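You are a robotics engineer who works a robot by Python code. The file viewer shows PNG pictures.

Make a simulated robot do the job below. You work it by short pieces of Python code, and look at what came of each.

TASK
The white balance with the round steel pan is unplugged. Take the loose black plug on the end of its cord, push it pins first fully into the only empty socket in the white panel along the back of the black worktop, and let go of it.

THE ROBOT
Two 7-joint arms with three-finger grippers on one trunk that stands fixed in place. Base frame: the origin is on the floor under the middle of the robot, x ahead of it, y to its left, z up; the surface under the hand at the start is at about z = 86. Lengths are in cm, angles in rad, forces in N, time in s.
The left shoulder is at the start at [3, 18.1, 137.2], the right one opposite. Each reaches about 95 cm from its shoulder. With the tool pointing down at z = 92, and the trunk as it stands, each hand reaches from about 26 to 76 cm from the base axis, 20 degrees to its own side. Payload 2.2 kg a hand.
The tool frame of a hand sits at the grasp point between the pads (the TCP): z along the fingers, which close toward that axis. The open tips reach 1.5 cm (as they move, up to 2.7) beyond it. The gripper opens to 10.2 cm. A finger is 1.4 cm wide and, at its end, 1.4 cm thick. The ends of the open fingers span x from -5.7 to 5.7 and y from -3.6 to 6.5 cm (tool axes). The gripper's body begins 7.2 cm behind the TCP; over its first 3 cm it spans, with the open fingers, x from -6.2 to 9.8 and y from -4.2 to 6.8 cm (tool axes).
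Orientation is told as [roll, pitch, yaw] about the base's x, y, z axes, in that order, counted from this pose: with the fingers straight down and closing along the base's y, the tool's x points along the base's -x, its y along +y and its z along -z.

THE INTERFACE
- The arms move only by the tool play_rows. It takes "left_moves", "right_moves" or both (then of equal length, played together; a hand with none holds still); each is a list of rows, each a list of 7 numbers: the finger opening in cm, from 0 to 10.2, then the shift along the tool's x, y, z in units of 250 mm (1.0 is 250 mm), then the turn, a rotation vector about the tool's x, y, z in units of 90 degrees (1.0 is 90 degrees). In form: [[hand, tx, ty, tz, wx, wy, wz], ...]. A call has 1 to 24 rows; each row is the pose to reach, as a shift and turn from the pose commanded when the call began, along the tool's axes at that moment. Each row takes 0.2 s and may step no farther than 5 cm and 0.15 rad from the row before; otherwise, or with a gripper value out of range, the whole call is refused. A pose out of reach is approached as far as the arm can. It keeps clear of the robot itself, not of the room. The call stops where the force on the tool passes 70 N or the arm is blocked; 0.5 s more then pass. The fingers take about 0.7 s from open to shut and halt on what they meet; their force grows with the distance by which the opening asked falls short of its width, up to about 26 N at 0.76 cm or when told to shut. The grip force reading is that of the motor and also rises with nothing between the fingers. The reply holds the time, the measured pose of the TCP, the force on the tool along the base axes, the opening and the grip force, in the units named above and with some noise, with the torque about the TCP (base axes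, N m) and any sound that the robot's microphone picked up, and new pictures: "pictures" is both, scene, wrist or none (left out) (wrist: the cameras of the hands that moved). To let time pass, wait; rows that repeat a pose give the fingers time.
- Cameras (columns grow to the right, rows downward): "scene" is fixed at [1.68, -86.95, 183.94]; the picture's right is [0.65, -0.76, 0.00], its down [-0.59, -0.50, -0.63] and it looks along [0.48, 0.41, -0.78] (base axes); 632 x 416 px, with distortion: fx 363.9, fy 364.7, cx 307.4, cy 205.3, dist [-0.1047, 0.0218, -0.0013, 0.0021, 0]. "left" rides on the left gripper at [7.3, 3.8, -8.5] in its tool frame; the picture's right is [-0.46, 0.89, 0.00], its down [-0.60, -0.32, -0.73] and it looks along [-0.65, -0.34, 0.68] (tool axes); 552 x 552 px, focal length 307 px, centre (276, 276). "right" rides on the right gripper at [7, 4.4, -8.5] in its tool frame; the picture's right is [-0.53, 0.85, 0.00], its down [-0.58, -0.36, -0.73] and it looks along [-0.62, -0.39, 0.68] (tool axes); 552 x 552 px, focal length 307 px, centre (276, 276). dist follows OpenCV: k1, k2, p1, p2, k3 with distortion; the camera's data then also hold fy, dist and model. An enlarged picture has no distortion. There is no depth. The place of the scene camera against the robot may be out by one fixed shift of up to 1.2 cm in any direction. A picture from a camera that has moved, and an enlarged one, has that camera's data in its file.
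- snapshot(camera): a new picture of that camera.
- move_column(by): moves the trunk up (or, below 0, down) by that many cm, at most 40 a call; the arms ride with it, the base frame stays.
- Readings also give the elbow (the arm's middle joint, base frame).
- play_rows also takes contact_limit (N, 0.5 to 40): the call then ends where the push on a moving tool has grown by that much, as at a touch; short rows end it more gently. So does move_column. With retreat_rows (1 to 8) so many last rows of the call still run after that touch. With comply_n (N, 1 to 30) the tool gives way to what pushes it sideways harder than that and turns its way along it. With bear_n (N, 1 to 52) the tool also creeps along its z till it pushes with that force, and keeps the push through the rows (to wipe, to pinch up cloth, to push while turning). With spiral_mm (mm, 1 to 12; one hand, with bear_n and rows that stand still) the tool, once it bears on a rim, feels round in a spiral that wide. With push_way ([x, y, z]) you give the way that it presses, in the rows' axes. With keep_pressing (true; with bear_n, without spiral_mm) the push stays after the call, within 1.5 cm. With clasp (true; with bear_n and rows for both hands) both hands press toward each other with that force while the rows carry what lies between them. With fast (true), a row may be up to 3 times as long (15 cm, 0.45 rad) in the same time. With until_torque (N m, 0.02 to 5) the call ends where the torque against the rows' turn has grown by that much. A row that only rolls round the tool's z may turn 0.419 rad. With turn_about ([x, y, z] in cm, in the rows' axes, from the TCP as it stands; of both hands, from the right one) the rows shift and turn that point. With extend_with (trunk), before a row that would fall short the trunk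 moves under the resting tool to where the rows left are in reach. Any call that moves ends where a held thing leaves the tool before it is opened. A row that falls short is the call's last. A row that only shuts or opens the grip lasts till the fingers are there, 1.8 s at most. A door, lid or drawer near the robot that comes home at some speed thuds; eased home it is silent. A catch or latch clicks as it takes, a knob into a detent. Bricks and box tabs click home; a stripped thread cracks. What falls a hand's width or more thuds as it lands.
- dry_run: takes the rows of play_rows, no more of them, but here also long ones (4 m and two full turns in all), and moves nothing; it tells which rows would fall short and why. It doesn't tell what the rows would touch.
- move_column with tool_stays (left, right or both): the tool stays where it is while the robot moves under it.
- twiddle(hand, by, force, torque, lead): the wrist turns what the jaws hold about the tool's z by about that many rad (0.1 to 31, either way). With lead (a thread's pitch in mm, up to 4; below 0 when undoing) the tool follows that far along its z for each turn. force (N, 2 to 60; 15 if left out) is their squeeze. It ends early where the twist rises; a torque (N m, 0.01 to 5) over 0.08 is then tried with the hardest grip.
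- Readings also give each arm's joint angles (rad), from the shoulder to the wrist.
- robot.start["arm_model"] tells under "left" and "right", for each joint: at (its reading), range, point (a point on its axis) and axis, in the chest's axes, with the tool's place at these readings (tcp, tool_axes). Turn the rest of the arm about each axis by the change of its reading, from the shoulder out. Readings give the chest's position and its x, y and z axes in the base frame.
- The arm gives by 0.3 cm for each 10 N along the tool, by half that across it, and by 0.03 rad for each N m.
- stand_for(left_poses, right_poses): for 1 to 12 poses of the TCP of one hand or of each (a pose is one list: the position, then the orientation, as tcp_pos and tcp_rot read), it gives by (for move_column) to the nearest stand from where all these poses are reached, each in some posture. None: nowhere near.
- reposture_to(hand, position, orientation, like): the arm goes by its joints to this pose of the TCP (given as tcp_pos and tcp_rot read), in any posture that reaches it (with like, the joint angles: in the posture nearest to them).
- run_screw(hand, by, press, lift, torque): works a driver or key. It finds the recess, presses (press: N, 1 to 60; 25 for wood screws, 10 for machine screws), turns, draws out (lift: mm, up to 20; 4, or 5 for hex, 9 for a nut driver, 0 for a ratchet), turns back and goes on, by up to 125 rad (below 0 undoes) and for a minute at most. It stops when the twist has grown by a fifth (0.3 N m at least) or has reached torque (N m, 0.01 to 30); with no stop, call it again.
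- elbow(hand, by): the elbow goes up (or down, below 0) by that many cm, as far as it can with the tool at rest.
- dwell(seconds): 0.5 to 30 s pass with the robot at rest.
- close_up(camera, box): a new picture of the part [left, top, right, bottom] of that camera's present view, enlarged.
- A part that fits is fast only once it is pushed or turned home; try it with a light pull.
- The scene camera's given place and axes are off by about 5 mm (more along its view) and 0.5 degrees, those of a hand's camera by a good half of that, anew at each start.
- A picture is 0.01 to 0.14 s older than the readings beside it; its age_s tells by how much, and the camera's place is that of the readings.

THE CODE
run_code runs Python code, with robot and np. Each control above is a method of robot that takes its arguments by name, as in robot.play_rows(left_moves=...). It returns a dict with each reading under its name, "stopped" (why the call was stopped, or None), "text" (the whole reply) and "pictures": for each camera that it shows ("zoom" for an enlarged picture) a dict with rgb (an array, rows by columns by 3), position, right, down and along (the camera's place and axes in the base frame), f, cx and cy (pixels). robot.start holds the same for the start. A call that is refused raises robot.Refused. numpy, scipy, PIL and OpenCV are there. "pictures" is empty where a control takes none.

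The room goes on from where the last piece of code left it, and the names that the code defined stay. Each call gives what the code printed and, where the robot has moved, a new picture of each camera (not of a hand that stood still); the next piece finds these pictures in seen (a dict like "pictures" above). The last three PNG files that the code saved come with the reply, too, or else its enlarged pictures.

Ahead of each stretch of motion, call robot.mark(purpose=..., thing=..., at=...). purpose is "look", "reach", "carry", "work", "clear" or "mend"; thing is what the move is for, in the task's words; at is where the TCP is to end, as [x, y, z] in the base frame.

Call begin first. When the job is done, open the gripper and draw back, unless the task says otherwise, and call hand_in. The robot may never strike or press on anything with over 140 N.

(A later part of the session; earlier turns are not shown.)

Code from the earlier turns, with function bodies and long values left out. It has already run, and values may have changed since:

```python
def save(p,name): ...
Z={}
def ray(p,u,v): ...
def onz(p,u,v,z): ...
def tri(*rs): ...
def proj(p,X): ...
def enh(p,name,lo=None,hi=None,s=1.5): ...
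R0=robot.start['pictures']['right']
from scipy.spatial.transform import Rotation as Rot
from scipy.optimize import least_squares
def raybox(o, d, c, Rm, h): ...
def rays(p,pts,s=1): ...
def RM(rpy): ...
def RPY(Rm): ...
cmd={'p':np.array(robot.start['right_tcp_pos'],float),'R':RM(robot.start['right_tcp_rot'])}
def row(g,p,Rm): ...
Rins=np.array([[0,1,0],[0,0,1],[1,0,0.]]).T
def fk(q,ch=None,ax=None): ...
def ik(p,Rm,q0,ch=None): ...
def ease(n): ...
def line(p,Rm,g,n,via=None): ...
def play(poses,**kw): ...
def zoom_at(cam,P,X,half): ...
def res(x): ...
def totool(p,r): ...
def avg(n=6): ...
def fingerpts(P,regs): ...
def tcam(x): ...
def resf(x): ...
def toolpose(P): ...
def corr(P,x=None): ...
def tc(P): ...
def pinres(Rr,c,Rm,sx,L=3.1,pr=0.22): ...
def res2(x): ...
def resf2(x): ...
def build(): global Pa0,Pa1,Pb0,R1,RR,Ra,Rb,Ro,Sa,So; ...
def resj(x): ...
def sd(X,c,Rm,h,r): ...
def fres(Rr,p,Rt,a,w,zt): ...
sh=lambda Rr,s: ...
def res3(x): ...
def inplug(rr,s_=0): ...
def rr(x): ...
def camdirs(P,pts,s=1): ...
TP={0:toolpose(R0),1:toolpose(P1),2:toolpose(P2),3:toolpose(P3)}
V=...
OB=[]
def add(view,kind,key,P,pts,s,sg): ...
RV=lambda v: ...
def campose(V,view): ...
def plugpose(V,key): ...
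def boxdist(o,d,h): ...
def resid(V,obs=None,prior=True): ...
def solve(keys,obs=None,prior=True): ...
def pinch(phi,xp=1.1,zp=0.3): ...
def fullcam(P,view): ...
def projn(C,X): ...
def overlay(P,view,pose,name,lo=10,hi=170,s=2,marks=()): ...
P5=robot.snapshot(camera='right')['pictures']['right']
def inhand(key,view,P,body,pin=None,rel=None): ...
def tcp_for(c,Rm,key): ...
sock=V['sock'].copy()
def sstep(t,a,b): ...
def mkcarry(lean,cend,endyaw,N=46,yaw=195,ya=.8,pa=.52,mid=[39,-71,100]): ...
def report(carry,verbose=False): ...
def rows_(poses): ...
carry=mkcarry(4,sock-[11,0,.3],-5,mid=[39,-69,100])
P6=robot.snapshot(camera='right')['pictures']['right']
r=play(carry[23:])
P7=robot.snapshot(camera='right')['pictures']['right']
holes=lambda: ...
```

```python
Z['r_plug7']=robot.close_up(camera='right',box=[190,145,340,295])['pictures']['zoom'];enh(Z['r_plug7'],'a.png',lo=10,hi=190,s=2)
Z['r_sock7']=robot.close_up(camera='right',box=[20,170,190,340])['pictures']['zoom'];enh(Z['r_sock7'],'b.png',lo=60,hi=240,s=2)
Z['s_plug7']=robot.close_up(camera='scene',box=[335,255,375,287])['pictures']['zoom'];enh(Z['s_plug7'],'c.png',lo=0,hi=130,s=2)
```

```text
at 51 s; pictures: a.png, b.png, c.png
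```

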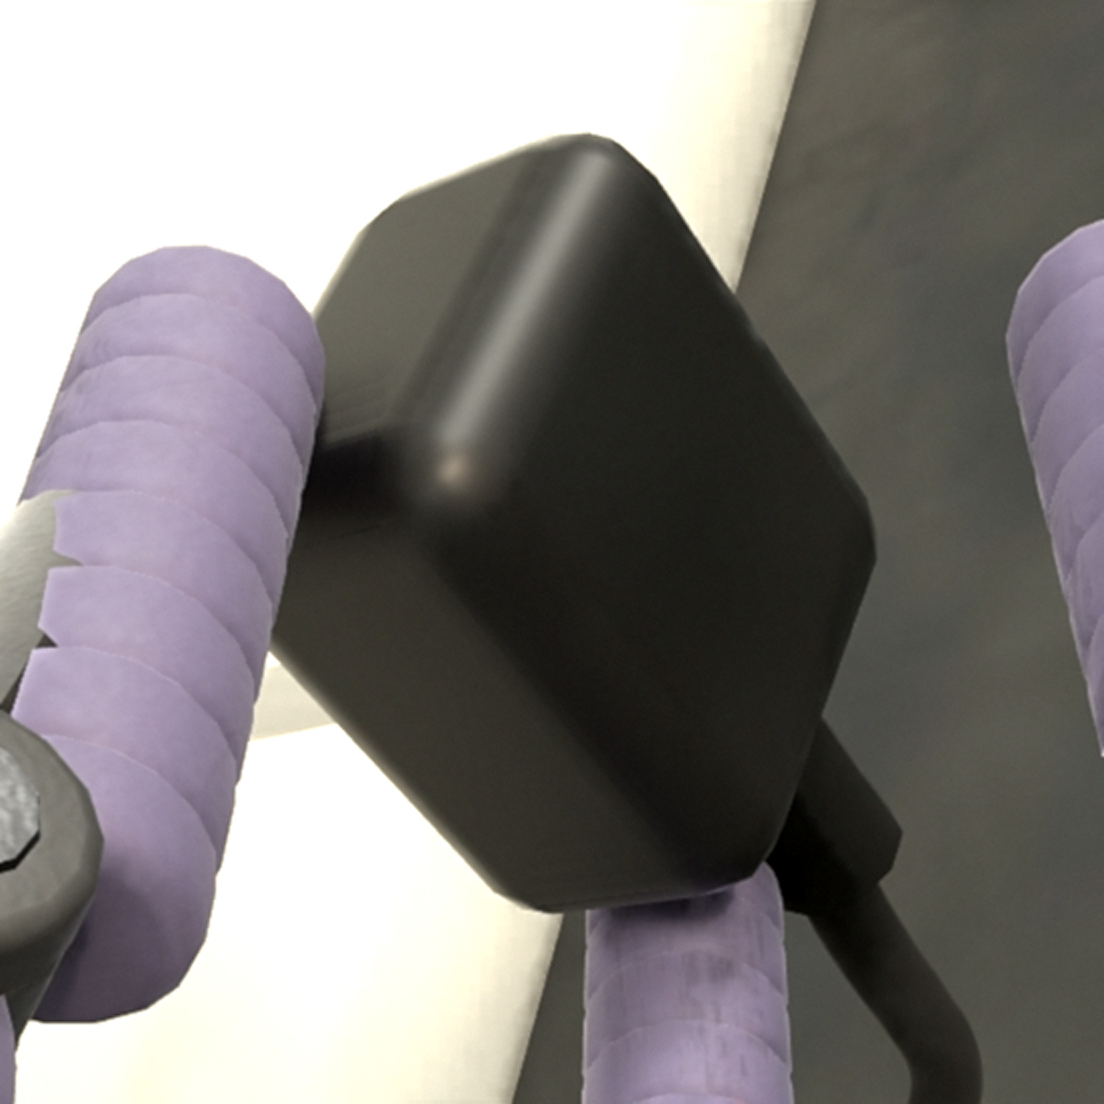

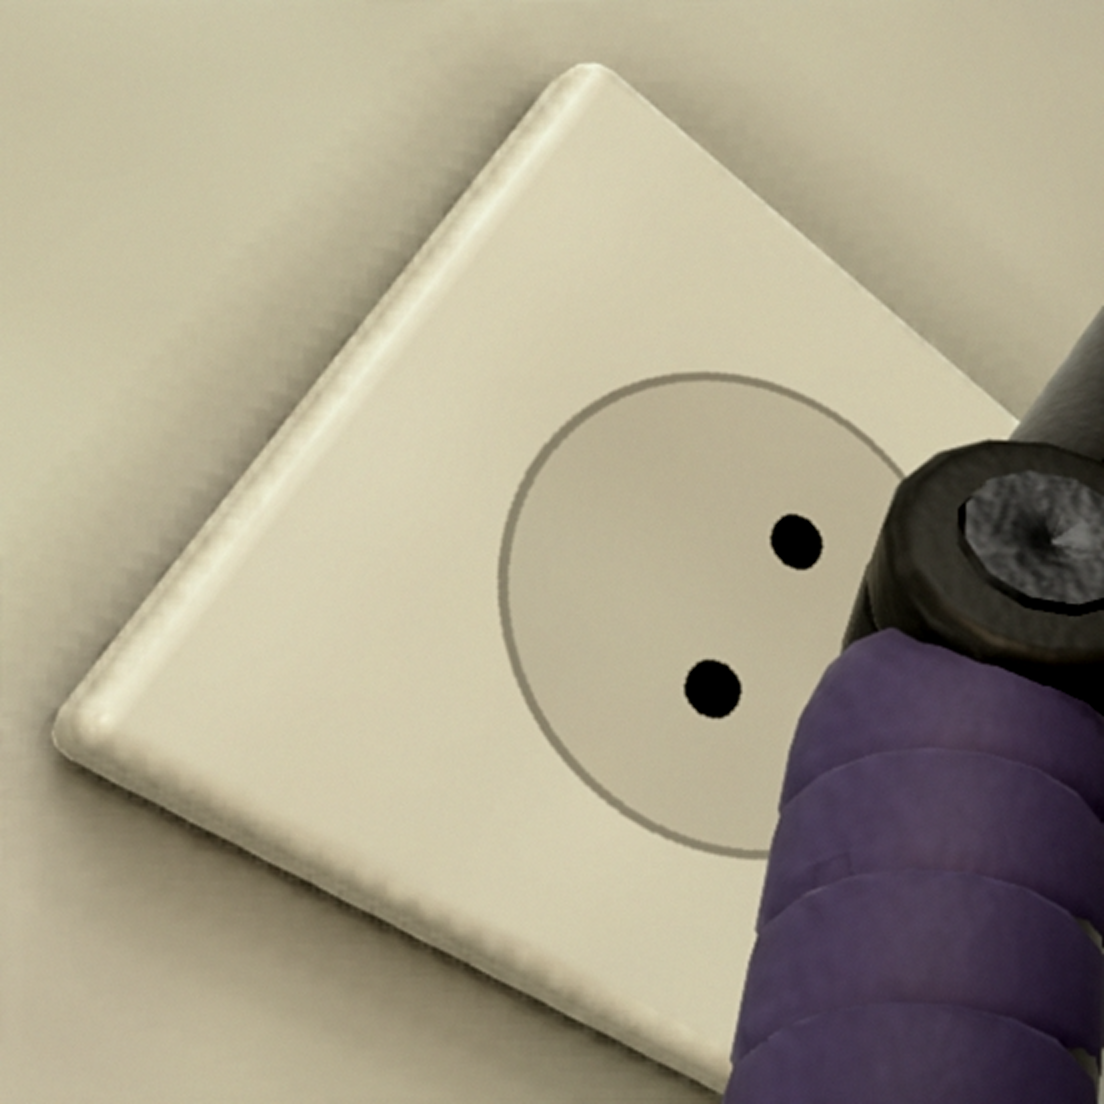

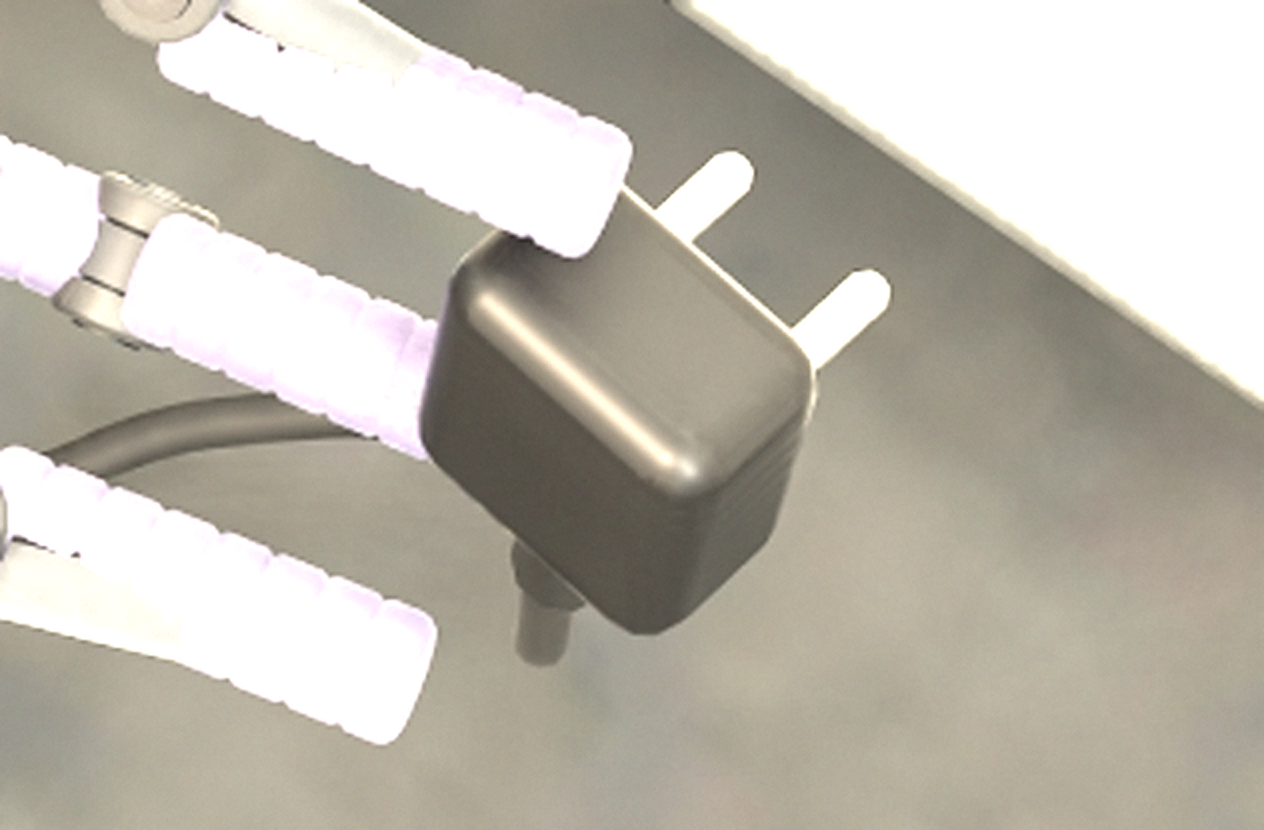

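```python
print(P7['position'],Z['r_plug7']['position'],Z['r_sock7']['position'])
TP[7]=toolpose(Z['r_sock7'])
OBall=list(OB);OB=[o for o in OBall if not o[1].startswith('fing')]
V['h7']=V['h5'].copy();V['ring']=np.array([2.55,0.0])
o_7=[(316,312),(340,268),(360,232),(395,201),(450,177),(520,148),(555,137),(590,134),(617,142),(656,178),(695,235),(735,293),(790,380),(835,450),(865,496),(875,532),(874,566),(850,640),(824,715),(797,795),(768,858),(750,879),(705,894),(620,906),(555,912),(530,909),(495,891),(440,834),(385,776),(335,723),(275,657)]
add(7,'body',('h7',7),Z['r_plug7'],o_7,2,.02);add(7,'pin+',('h7',7),Z['r_plug7'],[(256,739),(295,731),(328,724)],2,.02);add(7,'relief',('h7',7),Z['r_plug7'],[(826,722),(860,772),(895,823)],2,.03)
o_s7=[(626,186),(660,213),(720,266),(785,324),(808,354),(816,385),(806,425),(790,480),(775,532),(762,548),(720,588),(680,623),(655,634),(632,632),(590,603),(545,565),(490,515),(440,470),(424,445),(420,415),(432,360),(446,305),(456,270),(478,246)]
add('s','body',('h7',7),Z['s_plug7'],o_s7,2,.03)
add('s','pin+',('h7',7),Z['s_plug7'],[(660,207),(690,180),(715,158),(733,151),(749,162),(752,184),(725,212),(697,237)],2,.03)
add('s','pin-',('h7',7),Z['s_plug7'],[(795,327),(825,299),(852,275),(870,269),(886,280),(888,303),(860,332),(822,366)],2,.03)
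add(7,'hole+','sock',Z['r_sock7'],[(712.5,688.5)],2,.01);add(7,'hole-','sock',Z['r_sock7'],[(796.5,541.5)],2,.01)
add('s','hole+','sock',Z['s_7'],[(722,256)],2,.02);add('s','hole-','sock',Z['s_7'],[(789,299.5)],2,.02)
RINGS=[(7,camdirs(Z['r_sock7'],[(900,474),(850,424),(780,386),(705,376),(630,391),(565,432),(520,495),(503,580),(519,675),(560,752),(620,811),(690,845),(760,855)],2),.015),
       ('s',camdirs(Z['s_7'],[(667,230),(680,203),(711,195),(760,209),(810,248),(840,295),(846,322),(833,351),(803,359),(755,346),(705,307),(675,262)],2),.04),
       (0,camdirs(Z['r_sock'],[(207,298),(214,320),(234,328),(270,315),(310,278),(332,241),(337,215),(330,195),(311,188),(275,201),(235,238),(213,274)],1),.05)]
resid0=resid
def resid(V,obs=None,prior=True):
    out=[resid0(V,obs,prior)]
    if prior:
        n=RV([0,0,V['ring'][1]])@[1,0,0]
        for view,dirs,sg in RINGS:
            o,Rc=campose(V,view);d=dirs@Rc.T;X=o+d*(((V['sock']-o)@n)/(d@n))[:,None]
            out.append((np.linalg.norm(X-V['sock'],axis=1)-V['ring'][0])/sg)
    return np.concatenate(out)
keys=['cal','sc','dims','pl0','pl2','pl3','tab','spA','spB','spC','sock','h7','ring']
s=solve(keys);print(s.fun[:54])
cal=V['cal'];c7,R7=plugpose(V,('h7',7));print(c7,R7,Rot.from_matrix(Rins@R7.T).as_rotvec())
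# line of the panel foot, for its direction
for P,view,pts,sc in((R0,0,[(378,157),(100,302)],1),(P6,6,[(548,259),(0,353)],1),(P7,7,[(342,0),(219,445)],1),(Z['s_sock'],'s',[(0,155),(380,415)],1),(Z['s_other'],'s',[(0,138),(400,415)],1)):
    print(view,[onz(fullcam(P,view),*uv,V['tab'][0]) for uv in pts])
overlay(Z['s_plug7'],'s',(c7,R7),'a.png',lo=0,hi=200)
```

```text
[ 36.33 -55.43 106.25] [ 36.33 -55.43 106.26] [ 36.33 -55.43 106.26]
cal [ 0.459  0.017 -0.274  0.007 -0.005  0.   ] +- [0.054 0.028 0.063 0.001 0.002 0.002]
sc [-1.68   0.9   -0.12  -0.003 -0.006 -0.   ] +- [0.355 0.555 0.2   0.005 0.004 0.002]
dims [1.789 1.983 1.198 0.612 3.085 0.233] +- [0.009 0.009 0.009 0.023 0.014 0.005]
pl0 [ 25.805 -75.828  89.292   0.462   3.066   0.262] +- [0.018 0.018 0.048 0.01  0.008 0.016]
pl2 [ 25.757 -76.376  88.479  -0.208  -1.895  -0.257] +- [0.035 0.03  0.058 0.007 0.009 0.007]
pl3 [ 25.952 -76.067  88.315  -0.249  -1.901  -0.187] +- [0.017 0.017 0.04  0.008 0.009 0.009]
tab [86.239] +- [0.05]
spA [ 17.808 -68.498  86.388] +- [0.045 0.038 0.06 ]
spB [ 20.704 -69.005  86.428] +- [0.042 0.038 0.061]
spC [ 32.006 -71.014  86.386] +- [0.089 0.065 0.09 ]
sock [ 55.065 -65.016  99.226] +- [0.031 0.039 0.04 ]
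h7 [ 0.076 -0.825  3.279  0.937  0.941 -1.344] +- [0.035 0.02  0.035 0.008 0.007 0.006]
ring [ 2.493 -0.004] +- [0.007 0.005]
rms 0.7012845267168393
[-0.074  0.034  0.095 -0.276 -0.036  0.271  0.306 -0.047  0.047  0.456
 -0.044  0.089 -0.569  0.03   0.086  0.293  0.017 -0.052 -0.167  0.078
 -0.082  0.35   0.7    0.223 -0.768  0.472 -0.47   0.425 -1.851  0.296
  0.261 -0.309  0.09  -0.242 -0.075 -0.175  0.032 -0.097  0.115  0.116
 -0.06   0.15   0.402  0.709  0.169  0.289  0.275  0.328  0.113 -0.144
  0.036 -0.323  0.012 -0.208]
[ 44.356 -65.372  99.137] [[ 0.105 -0.012  0.994]
 [ 0.994 -0.029 -0.105]
 [ 0.03   1.     0.009]] [-0.03   0.011  0.105]
0 [array([ 56.189, -29.939,  86.239]), array([  55.987, -103.13 ,   86.239])]
6 [array([ 54.809, -48.015,  86.239]), array([  55.819, -125.449,   86.239])]
7 [array([  55.134, -163.127,   86.239]), array([ 55.635, -56.538,  86.239])]
s [array([ 56.191, -47.768,  86.239]), array([ 56.183, -70.769,  86.239])]
s [array([ 56.083, -89.689,  86.239]), array([  55.943, -109.111,   86.239])]
at 51 s; pictures: a.png
```

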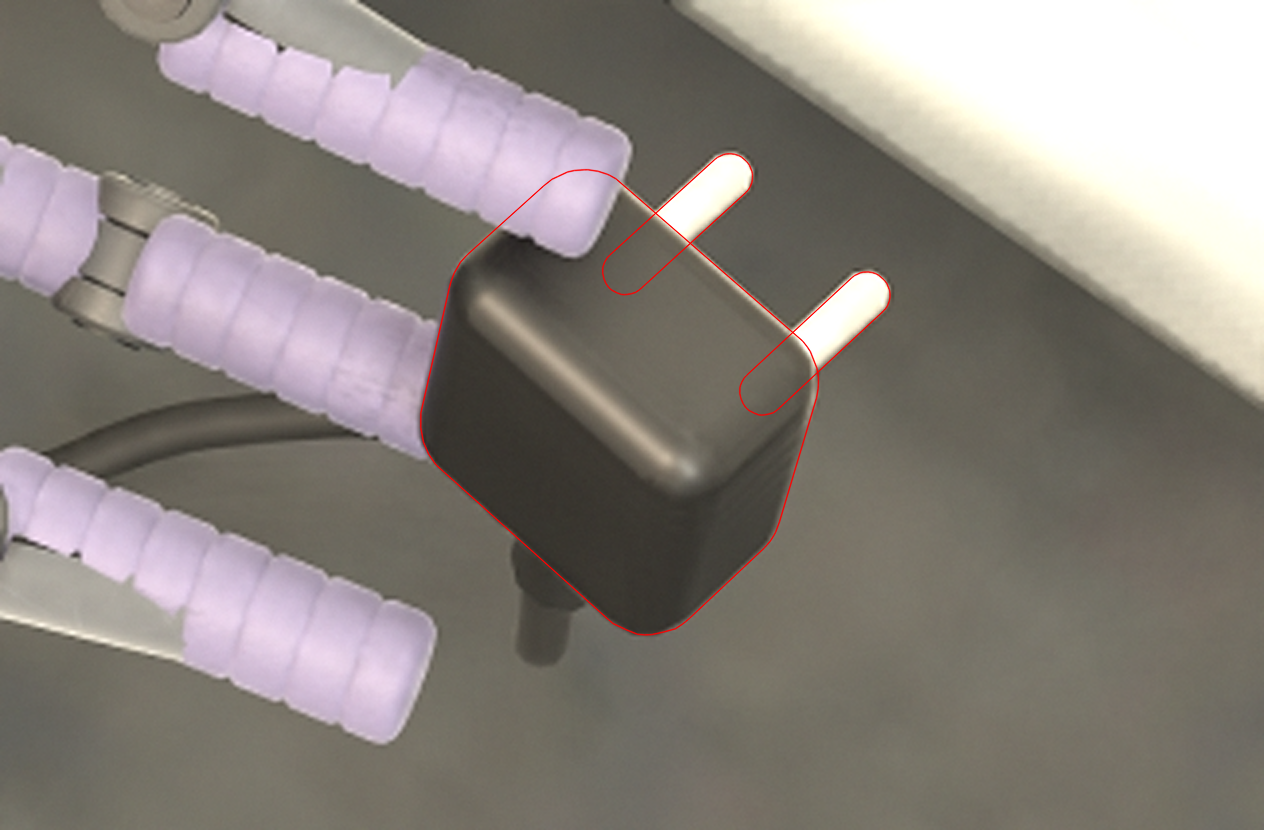

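```python
L=V['dims'][4]
tgt=tcp_for(V['sock']-[L+0.5,0,0],Rins,'h7')
cmd['p'],cmd['R']=TP[7][0].copy(),TP[7][1].copy()
robot.mark(purpose='carry',thing='loose black plug',at=list(map(float,tgt[0])))
r=play(line(tgt[0],tgt[1],3.7,9))
def look(n,key='h7'):
    P=robot.snapshot(camera='right')['pictures']['right']
    Z['r%d'%n]=robot.close_up(camera='right',box=[150,115,350,315])['pictures']['zoom'];TP[n]=toolpose(Z['r%d'%n])
    Z['s%d'%n]=robot.close_up(camera='scene',box=[354,229,394,261])['pictures']['zoom']
    c,Rm=plugpose(V,(key,n))
    print('pin tips - holes',[c+Rm@[sx*.95,0,L]-h for sx,h in zip((1,-1),holes())],'rot err',Rot.from_matrix(Rm@Rins.T).as_rotvec())
    overlay(Z['r%d'%n],n,(c,Rm),'a.png',lo=0,hi=220,marks=holes());overlay(Z['s%d'%n],'s',(c,Rm),'b.png',lo=0,hi=220,marks=holes())
look(8)
```

```text
time_s: 54.1
right_tcp_pos: [49.43, -62.16, 98.94]
right_tcp_rot: [2.327, 1.553, -2.024]
right_force: [0.4, -0.1, -0.7]
right_torque: [0.03, -0.03, -0.01]
right_gripper_width: 4.43
right_finger_force: 24.8
right_joint angles: [0.733, 0.96, 0.979, 0.707, -2.714, 1.463, -0.351]
right_elbow: [26.36, -37.95, 130.4]
right joints allow a turn about the tool's z of: [3.316, -2.618]
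trunk travel left (down, up): [-45.6, 8.4]
chest position: [0.43, -0.24, 137.15]
chest axes: [[1.0, 0.0, -0.0035], [0.0, 1.0, 0.002], [0.0035, -0.002, 1.0]]
cmd [ 49.555 -62.237  99.144] [ 1.956  1.557 -2.397]
pin tips - holes [array([-0.596, -0.01 , -0.022]), array([-0.586, -0.01 , -0.006])] rot err [-0.009 -0.002  0.005]
at 56 s; pictures: scene, right, a.png, b.png
```

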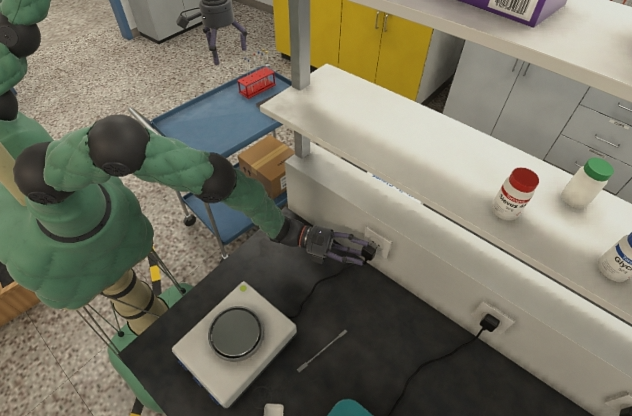

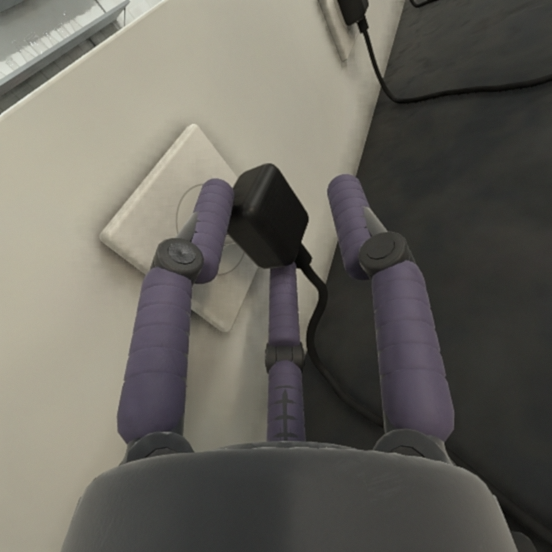

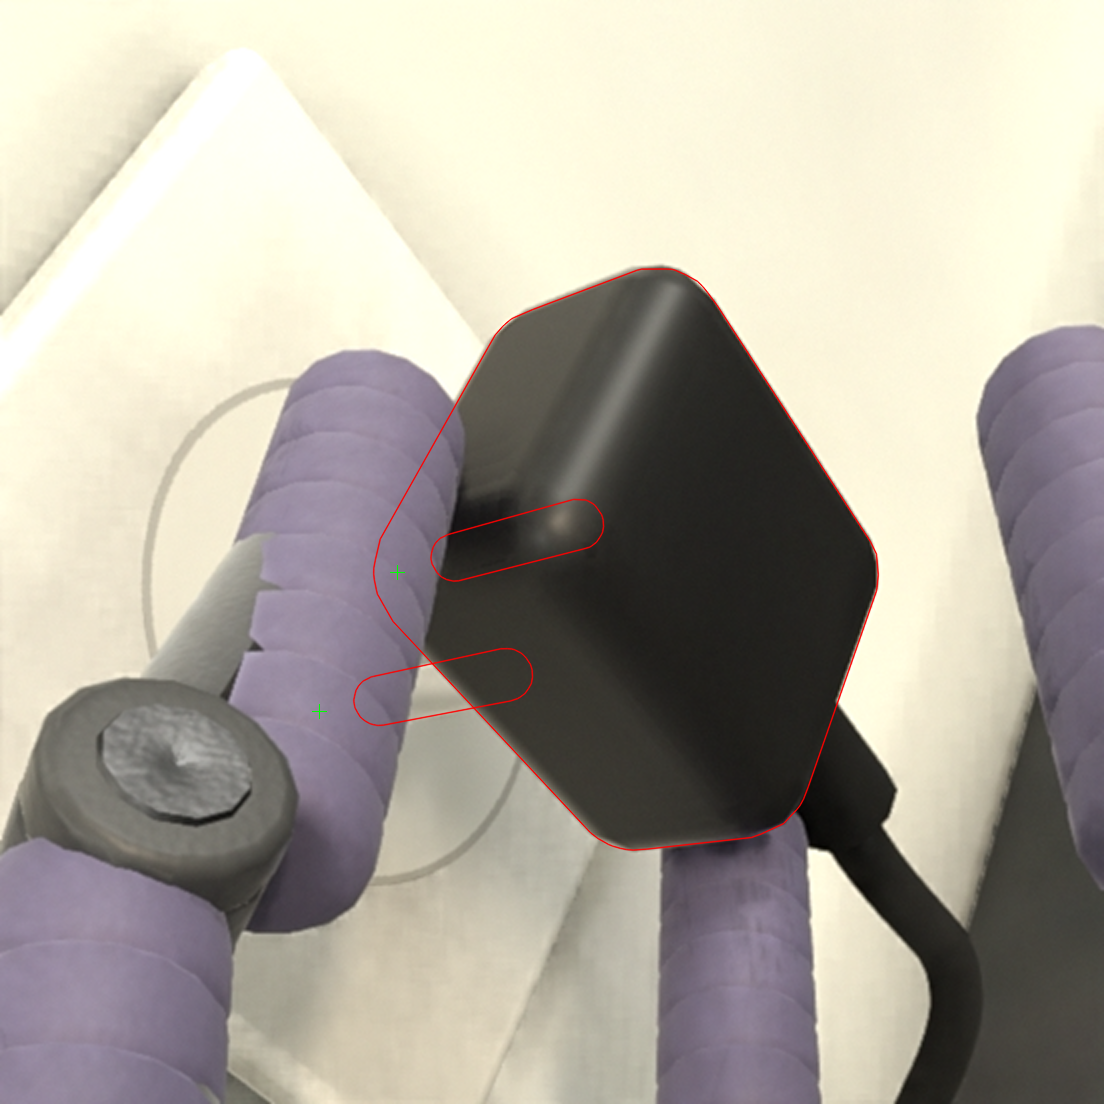

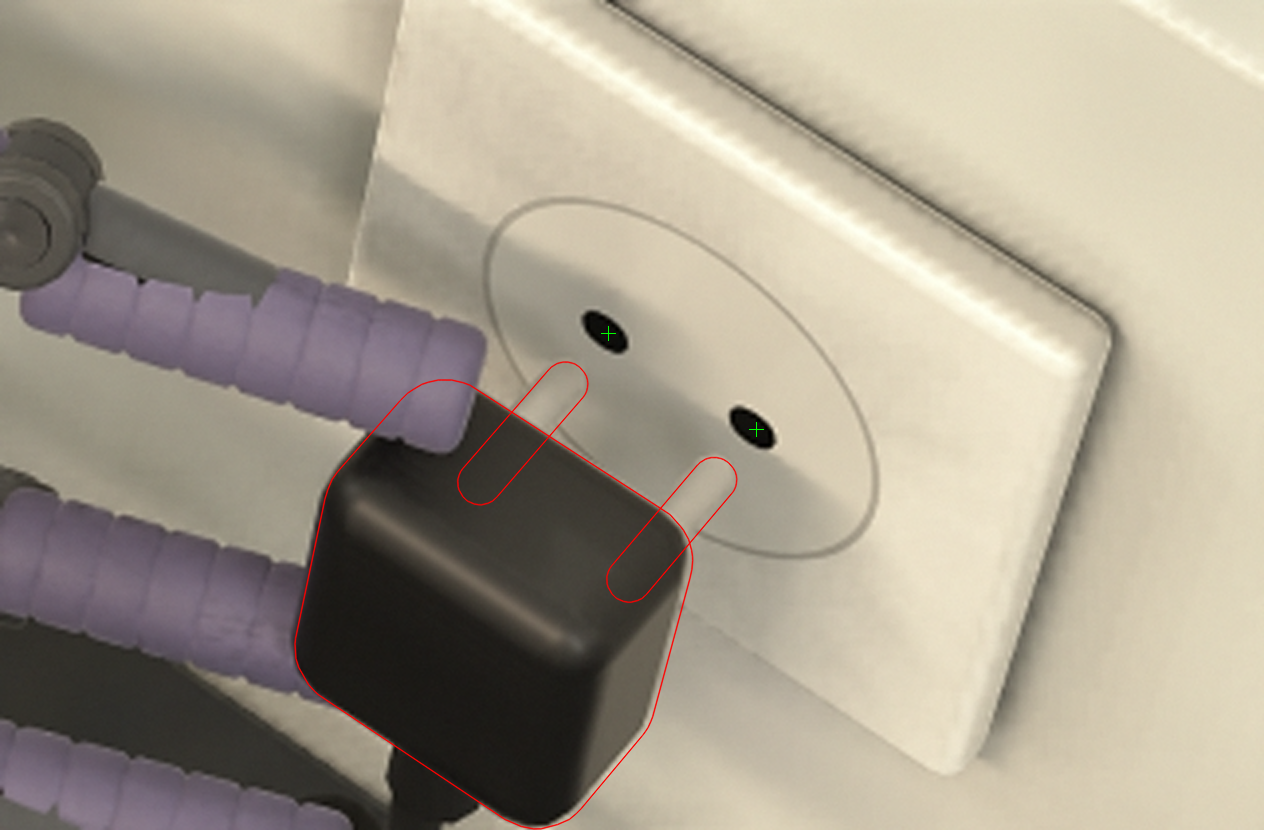

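```python
d=camdirs(Z['r8'],[(285,383),(235,398),(185,445),(156,510),(147,580),(151,650),(380,881),(430,874),(480,838),(516,775)],2)
o,Rc=campose(V,8);d=d@Rc.T
def rr(x):
    X=o+d*((x[0]-o[0])/d[:,0])[:,None];return np.linalg.norm(X-x,axis=1)-V['ring'][0]
s=least_squares(rr,V['sock']);print('ring centre offset',s.x-V['sock'],s.fun)
s=least_squares(lambda y:rr(np.r_[V['sock'][0],y]),V['sock'][1:]);off=s.x-V['sock'][1:];print(off)
if np.abs(off).max()<0.08:
    cmd['p'],cmd['R']=TP[8][0].copy(),TP[8][1].copy()
    home=tcp_for(V['sock']-[1.2,0,0],Rins,'h7')
    robot.mark(purpose='work',thing='loose black plug into the empty socket',at=list(map(float,home[0])))
    p0=cmd['p'].copy();Rk=cmd['R'].copy()
    r=play([(3.7,p0+[0.2*k,0.01,0.01],Rk) for k in range(1,13)],contact_limit=6)
    look(9)
```

```text
ring centre offset [-0.126  0.012  0.07 ] [-0.013  0.009  0.008 -0.    -0.011  0.01  -0.026  0.016  0.017 -0.01 ]
[-0.056  0.007]
time_s: 59.2
right_tcp_pos: [50.82, -62.17, 99.12]
right_tcp_rot: [2.474, 1.552, -1.877]
right_force: [0.0, -0.4, 0.2]
right_torque: [-0.01, -0.07, -0.04]
right_gripper_width: 4.43
right_finger_force: 24.8
right_joint angles: [0.716, 0.99, 0.949, 0.684, -2.695, 1.447, -0.367]
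right_elbow: [26.7, -37.92, 130.01]
right joints allow a turn about the tool's z of: [3.491, -2.618]
trunk travel left (down, up): [-45.6, 8.4]
chest position: [0.42, -0.24, 137.15]
chest axes: [[1.0, 0.0003, -0.0035], [-0.0003, 1.0, 0.002], [0.0035, -0.002, 1.0]]
stopped in row 9 (right hand): the force on the tool changed by as much as was asked; the commanded pose now lies on the row's line, as far along as the tool got
cmd [ 50.82 -62.17  99.12] [ 2.474  1.552 -1.877]
pin tips - holes [array([ 0.763, -0.011, -0.075]), array([ 0.77 , -0.011, -0.063])] rot err [-0.006 -0.005  0.003]
at 61 s; pictures: scene, right, a.png, b.png
```

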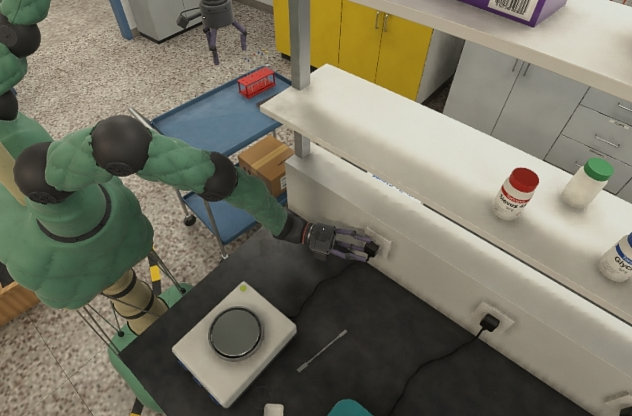

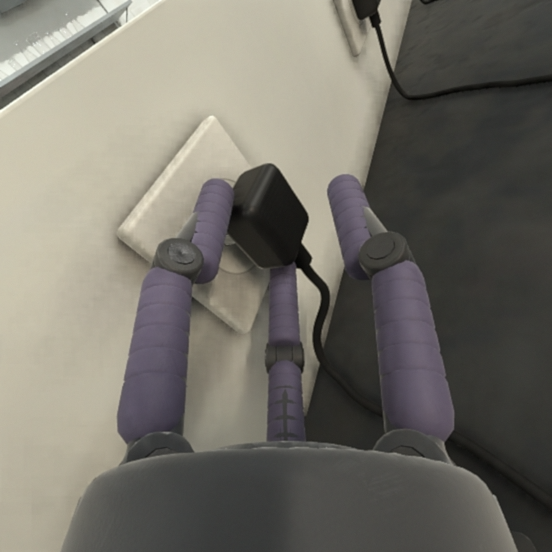

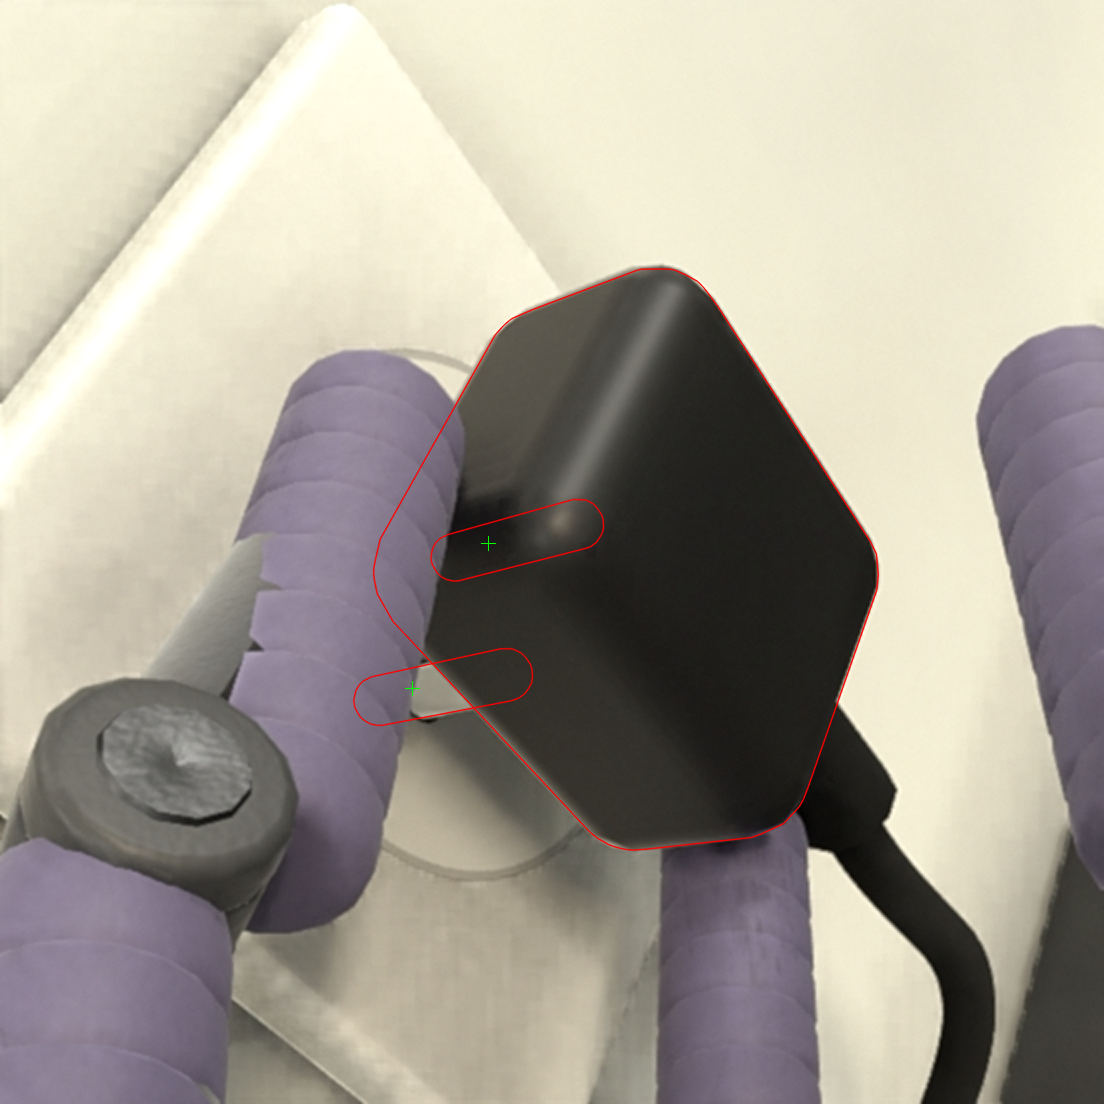

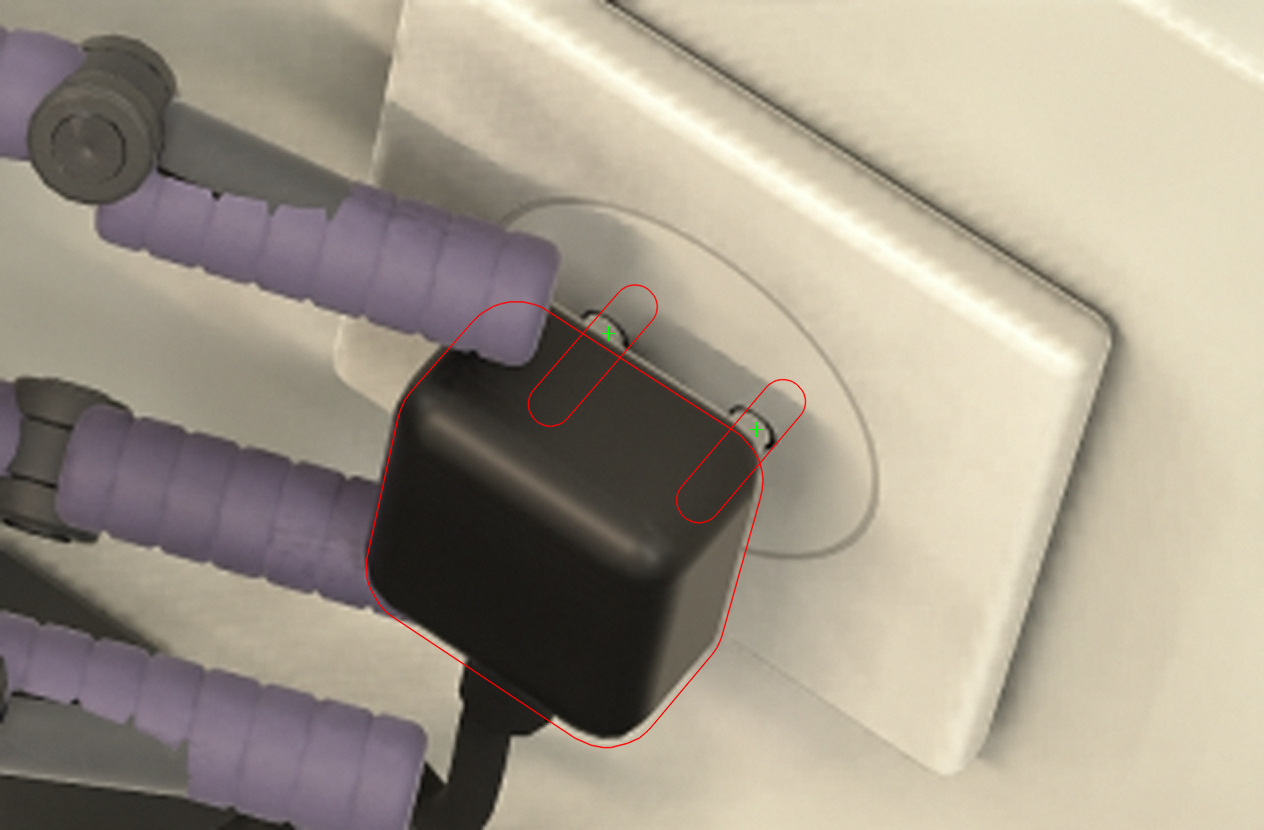

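```python
cmd['p'],cmd['R']=TP[9][0].copy(),TP[9][1].copy()
p0=cmd['p'].copy();Rk=cmd['R'].copy()
r=play([(3.7,p0+[0.15*k,0,0.004*k],Rk) for k in range(1,11)],contact_limit=28)
look(10)
```

```text
time_s: 65.5
right_tcp_pos: [51.49, -62.15, 99.07]
right_tcp_rot: [2.562, 1.554, -1.807]
right_force: [-14.7, 2.0, 4.2]
right_torque: [-0.06, -0.24, -0.34]
right_gripper_width: 4.43
right_finger_force: 24.9
right_joint angles: [0.698, 1.025, 0.92, 0.658, -2.665, 1.438, -0.386]
right_elbow: [27.67, -37.32, 129.54]
right joints allow a turn about the tool's z of: [3.491, -2.618]
trunk travel left (down, up): [-45.6, 8.4]
chest position: [0.23, -0.22, 137.19]
chest axes: [[1.0, -0.0003, -0.0015], [0.0003, 1.0, 0.0014], [0.0015, -0.0014, 1.0]]
cmd [ 52.313 -62.265  99.073] [ 2.469  1.555 -1.881]
pin tips - holes [array([ 1.376, -0.129, -0.027]), array([ 1.344, -0.129, -0.009])] rot err [-0.01  -0.006 -0.017]
at 67 s; pictures: scene, right, a.png, b.png
```

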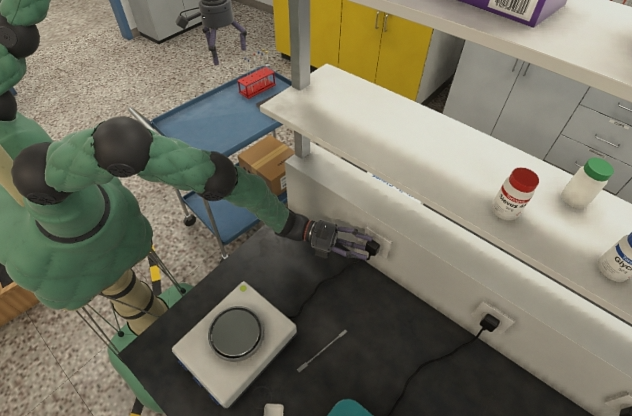

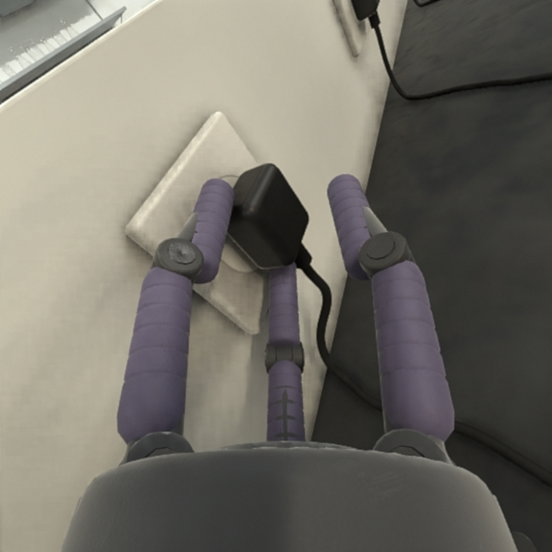

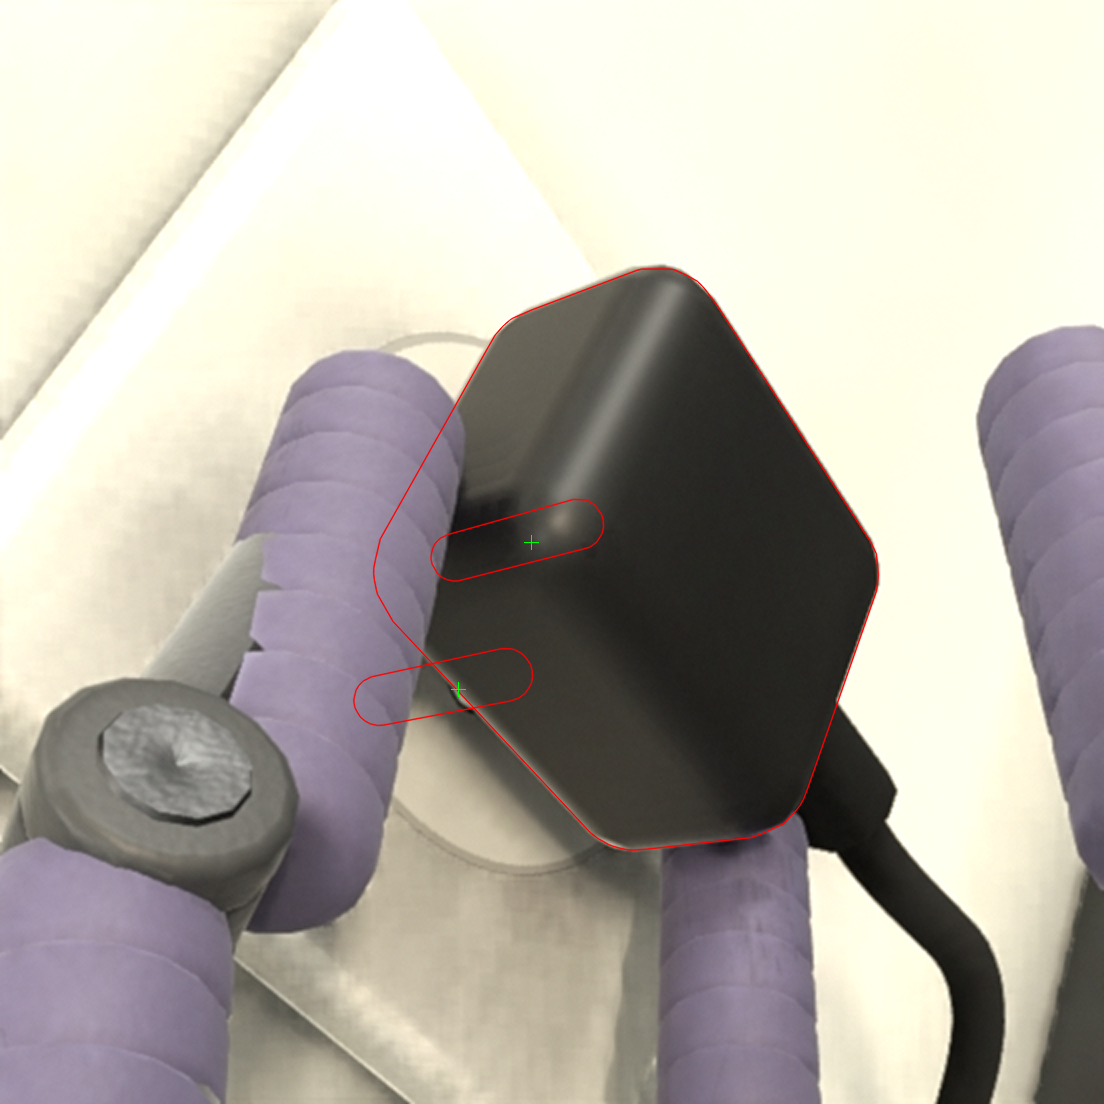

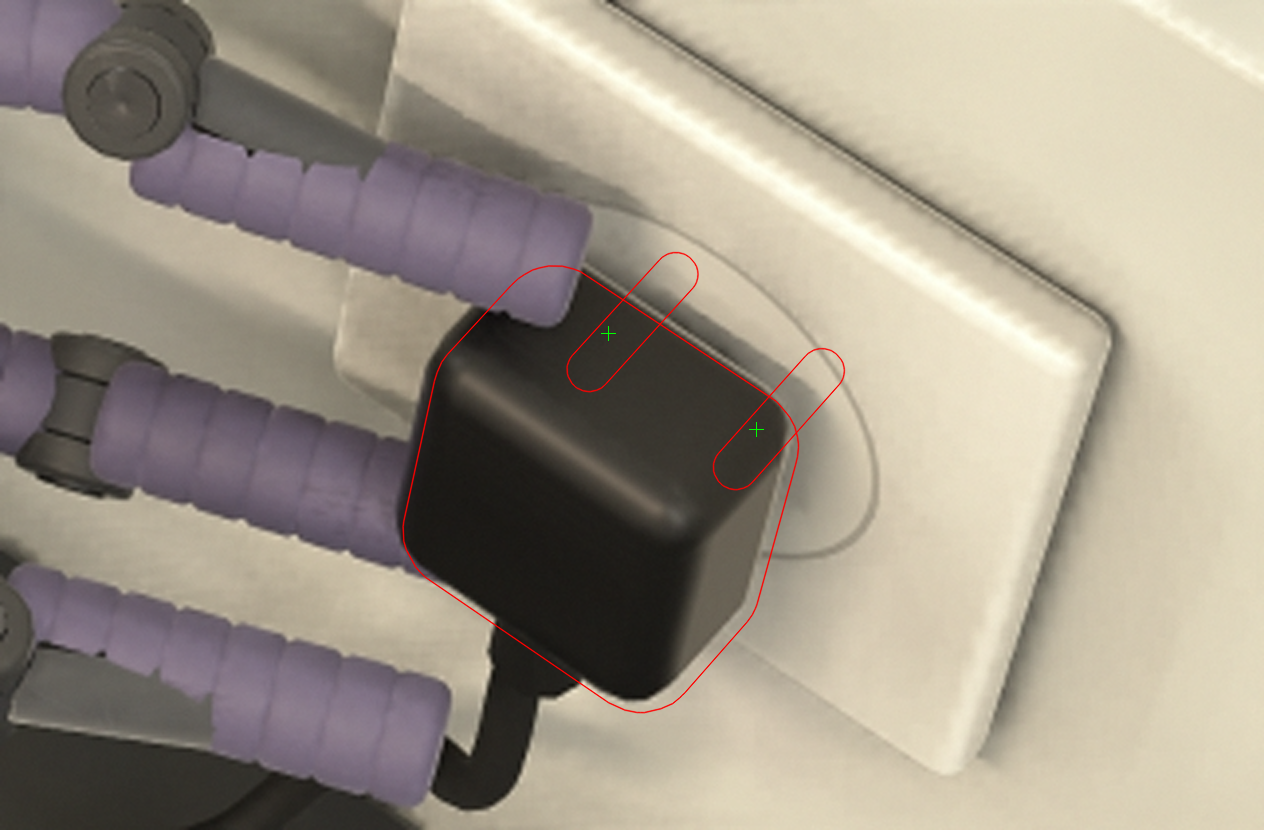

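```python
p0=cmd['p'].copy();Rk=cmd['R'].copy()
r=play([(3.7,p0+np.array([1.25,0.08,0.25])*k/8,RV([0,0,0.02*k/8])@Rk) for k in range(1,9)],contact_limit=18)
look(11)
```

```text
time_s: 71.4
right_tcp_pos: [51.88, -62.09, 99.09]
right_tcp_rot: [2.414, 1.553, -1.954]
right_force: [-28.9, 0.6, 4.1]
right_torque: [-0.12, -0.28, -0.45]
right_gripper_width: 4.43
right_finger_force: 24.3
right_joint angles: [0.691, 1.04, 0.902, 0.648, -2.66, 1.426, -0.398]
right_elbow: [27.76, -37.38, 129.26]
right joints allow a turn about the tool's z of: [3.491, -2.618]
trunk travel left (down, up): [-45.6, 8.4]
chest position: [-0.11, -0.26, 137.01]
chest axes: [[1.0, -0.0005, 0.0003], [0.0005, 1.0, 0.0014], [-0.0003, -0.0014, 1.0]]
heard: snap
cmd [ 53.563 -62.185  99.323] [ 2.469  1.555 -1.861]
pin tips - holes [array([ 1.87 , -0.037, -0.119]), array([ 1.847, -0.037, -0.103])] rot err [-0.008 -0.004 -0.012]
at 73 s; pictures: scene, right, a.png, b.png
```

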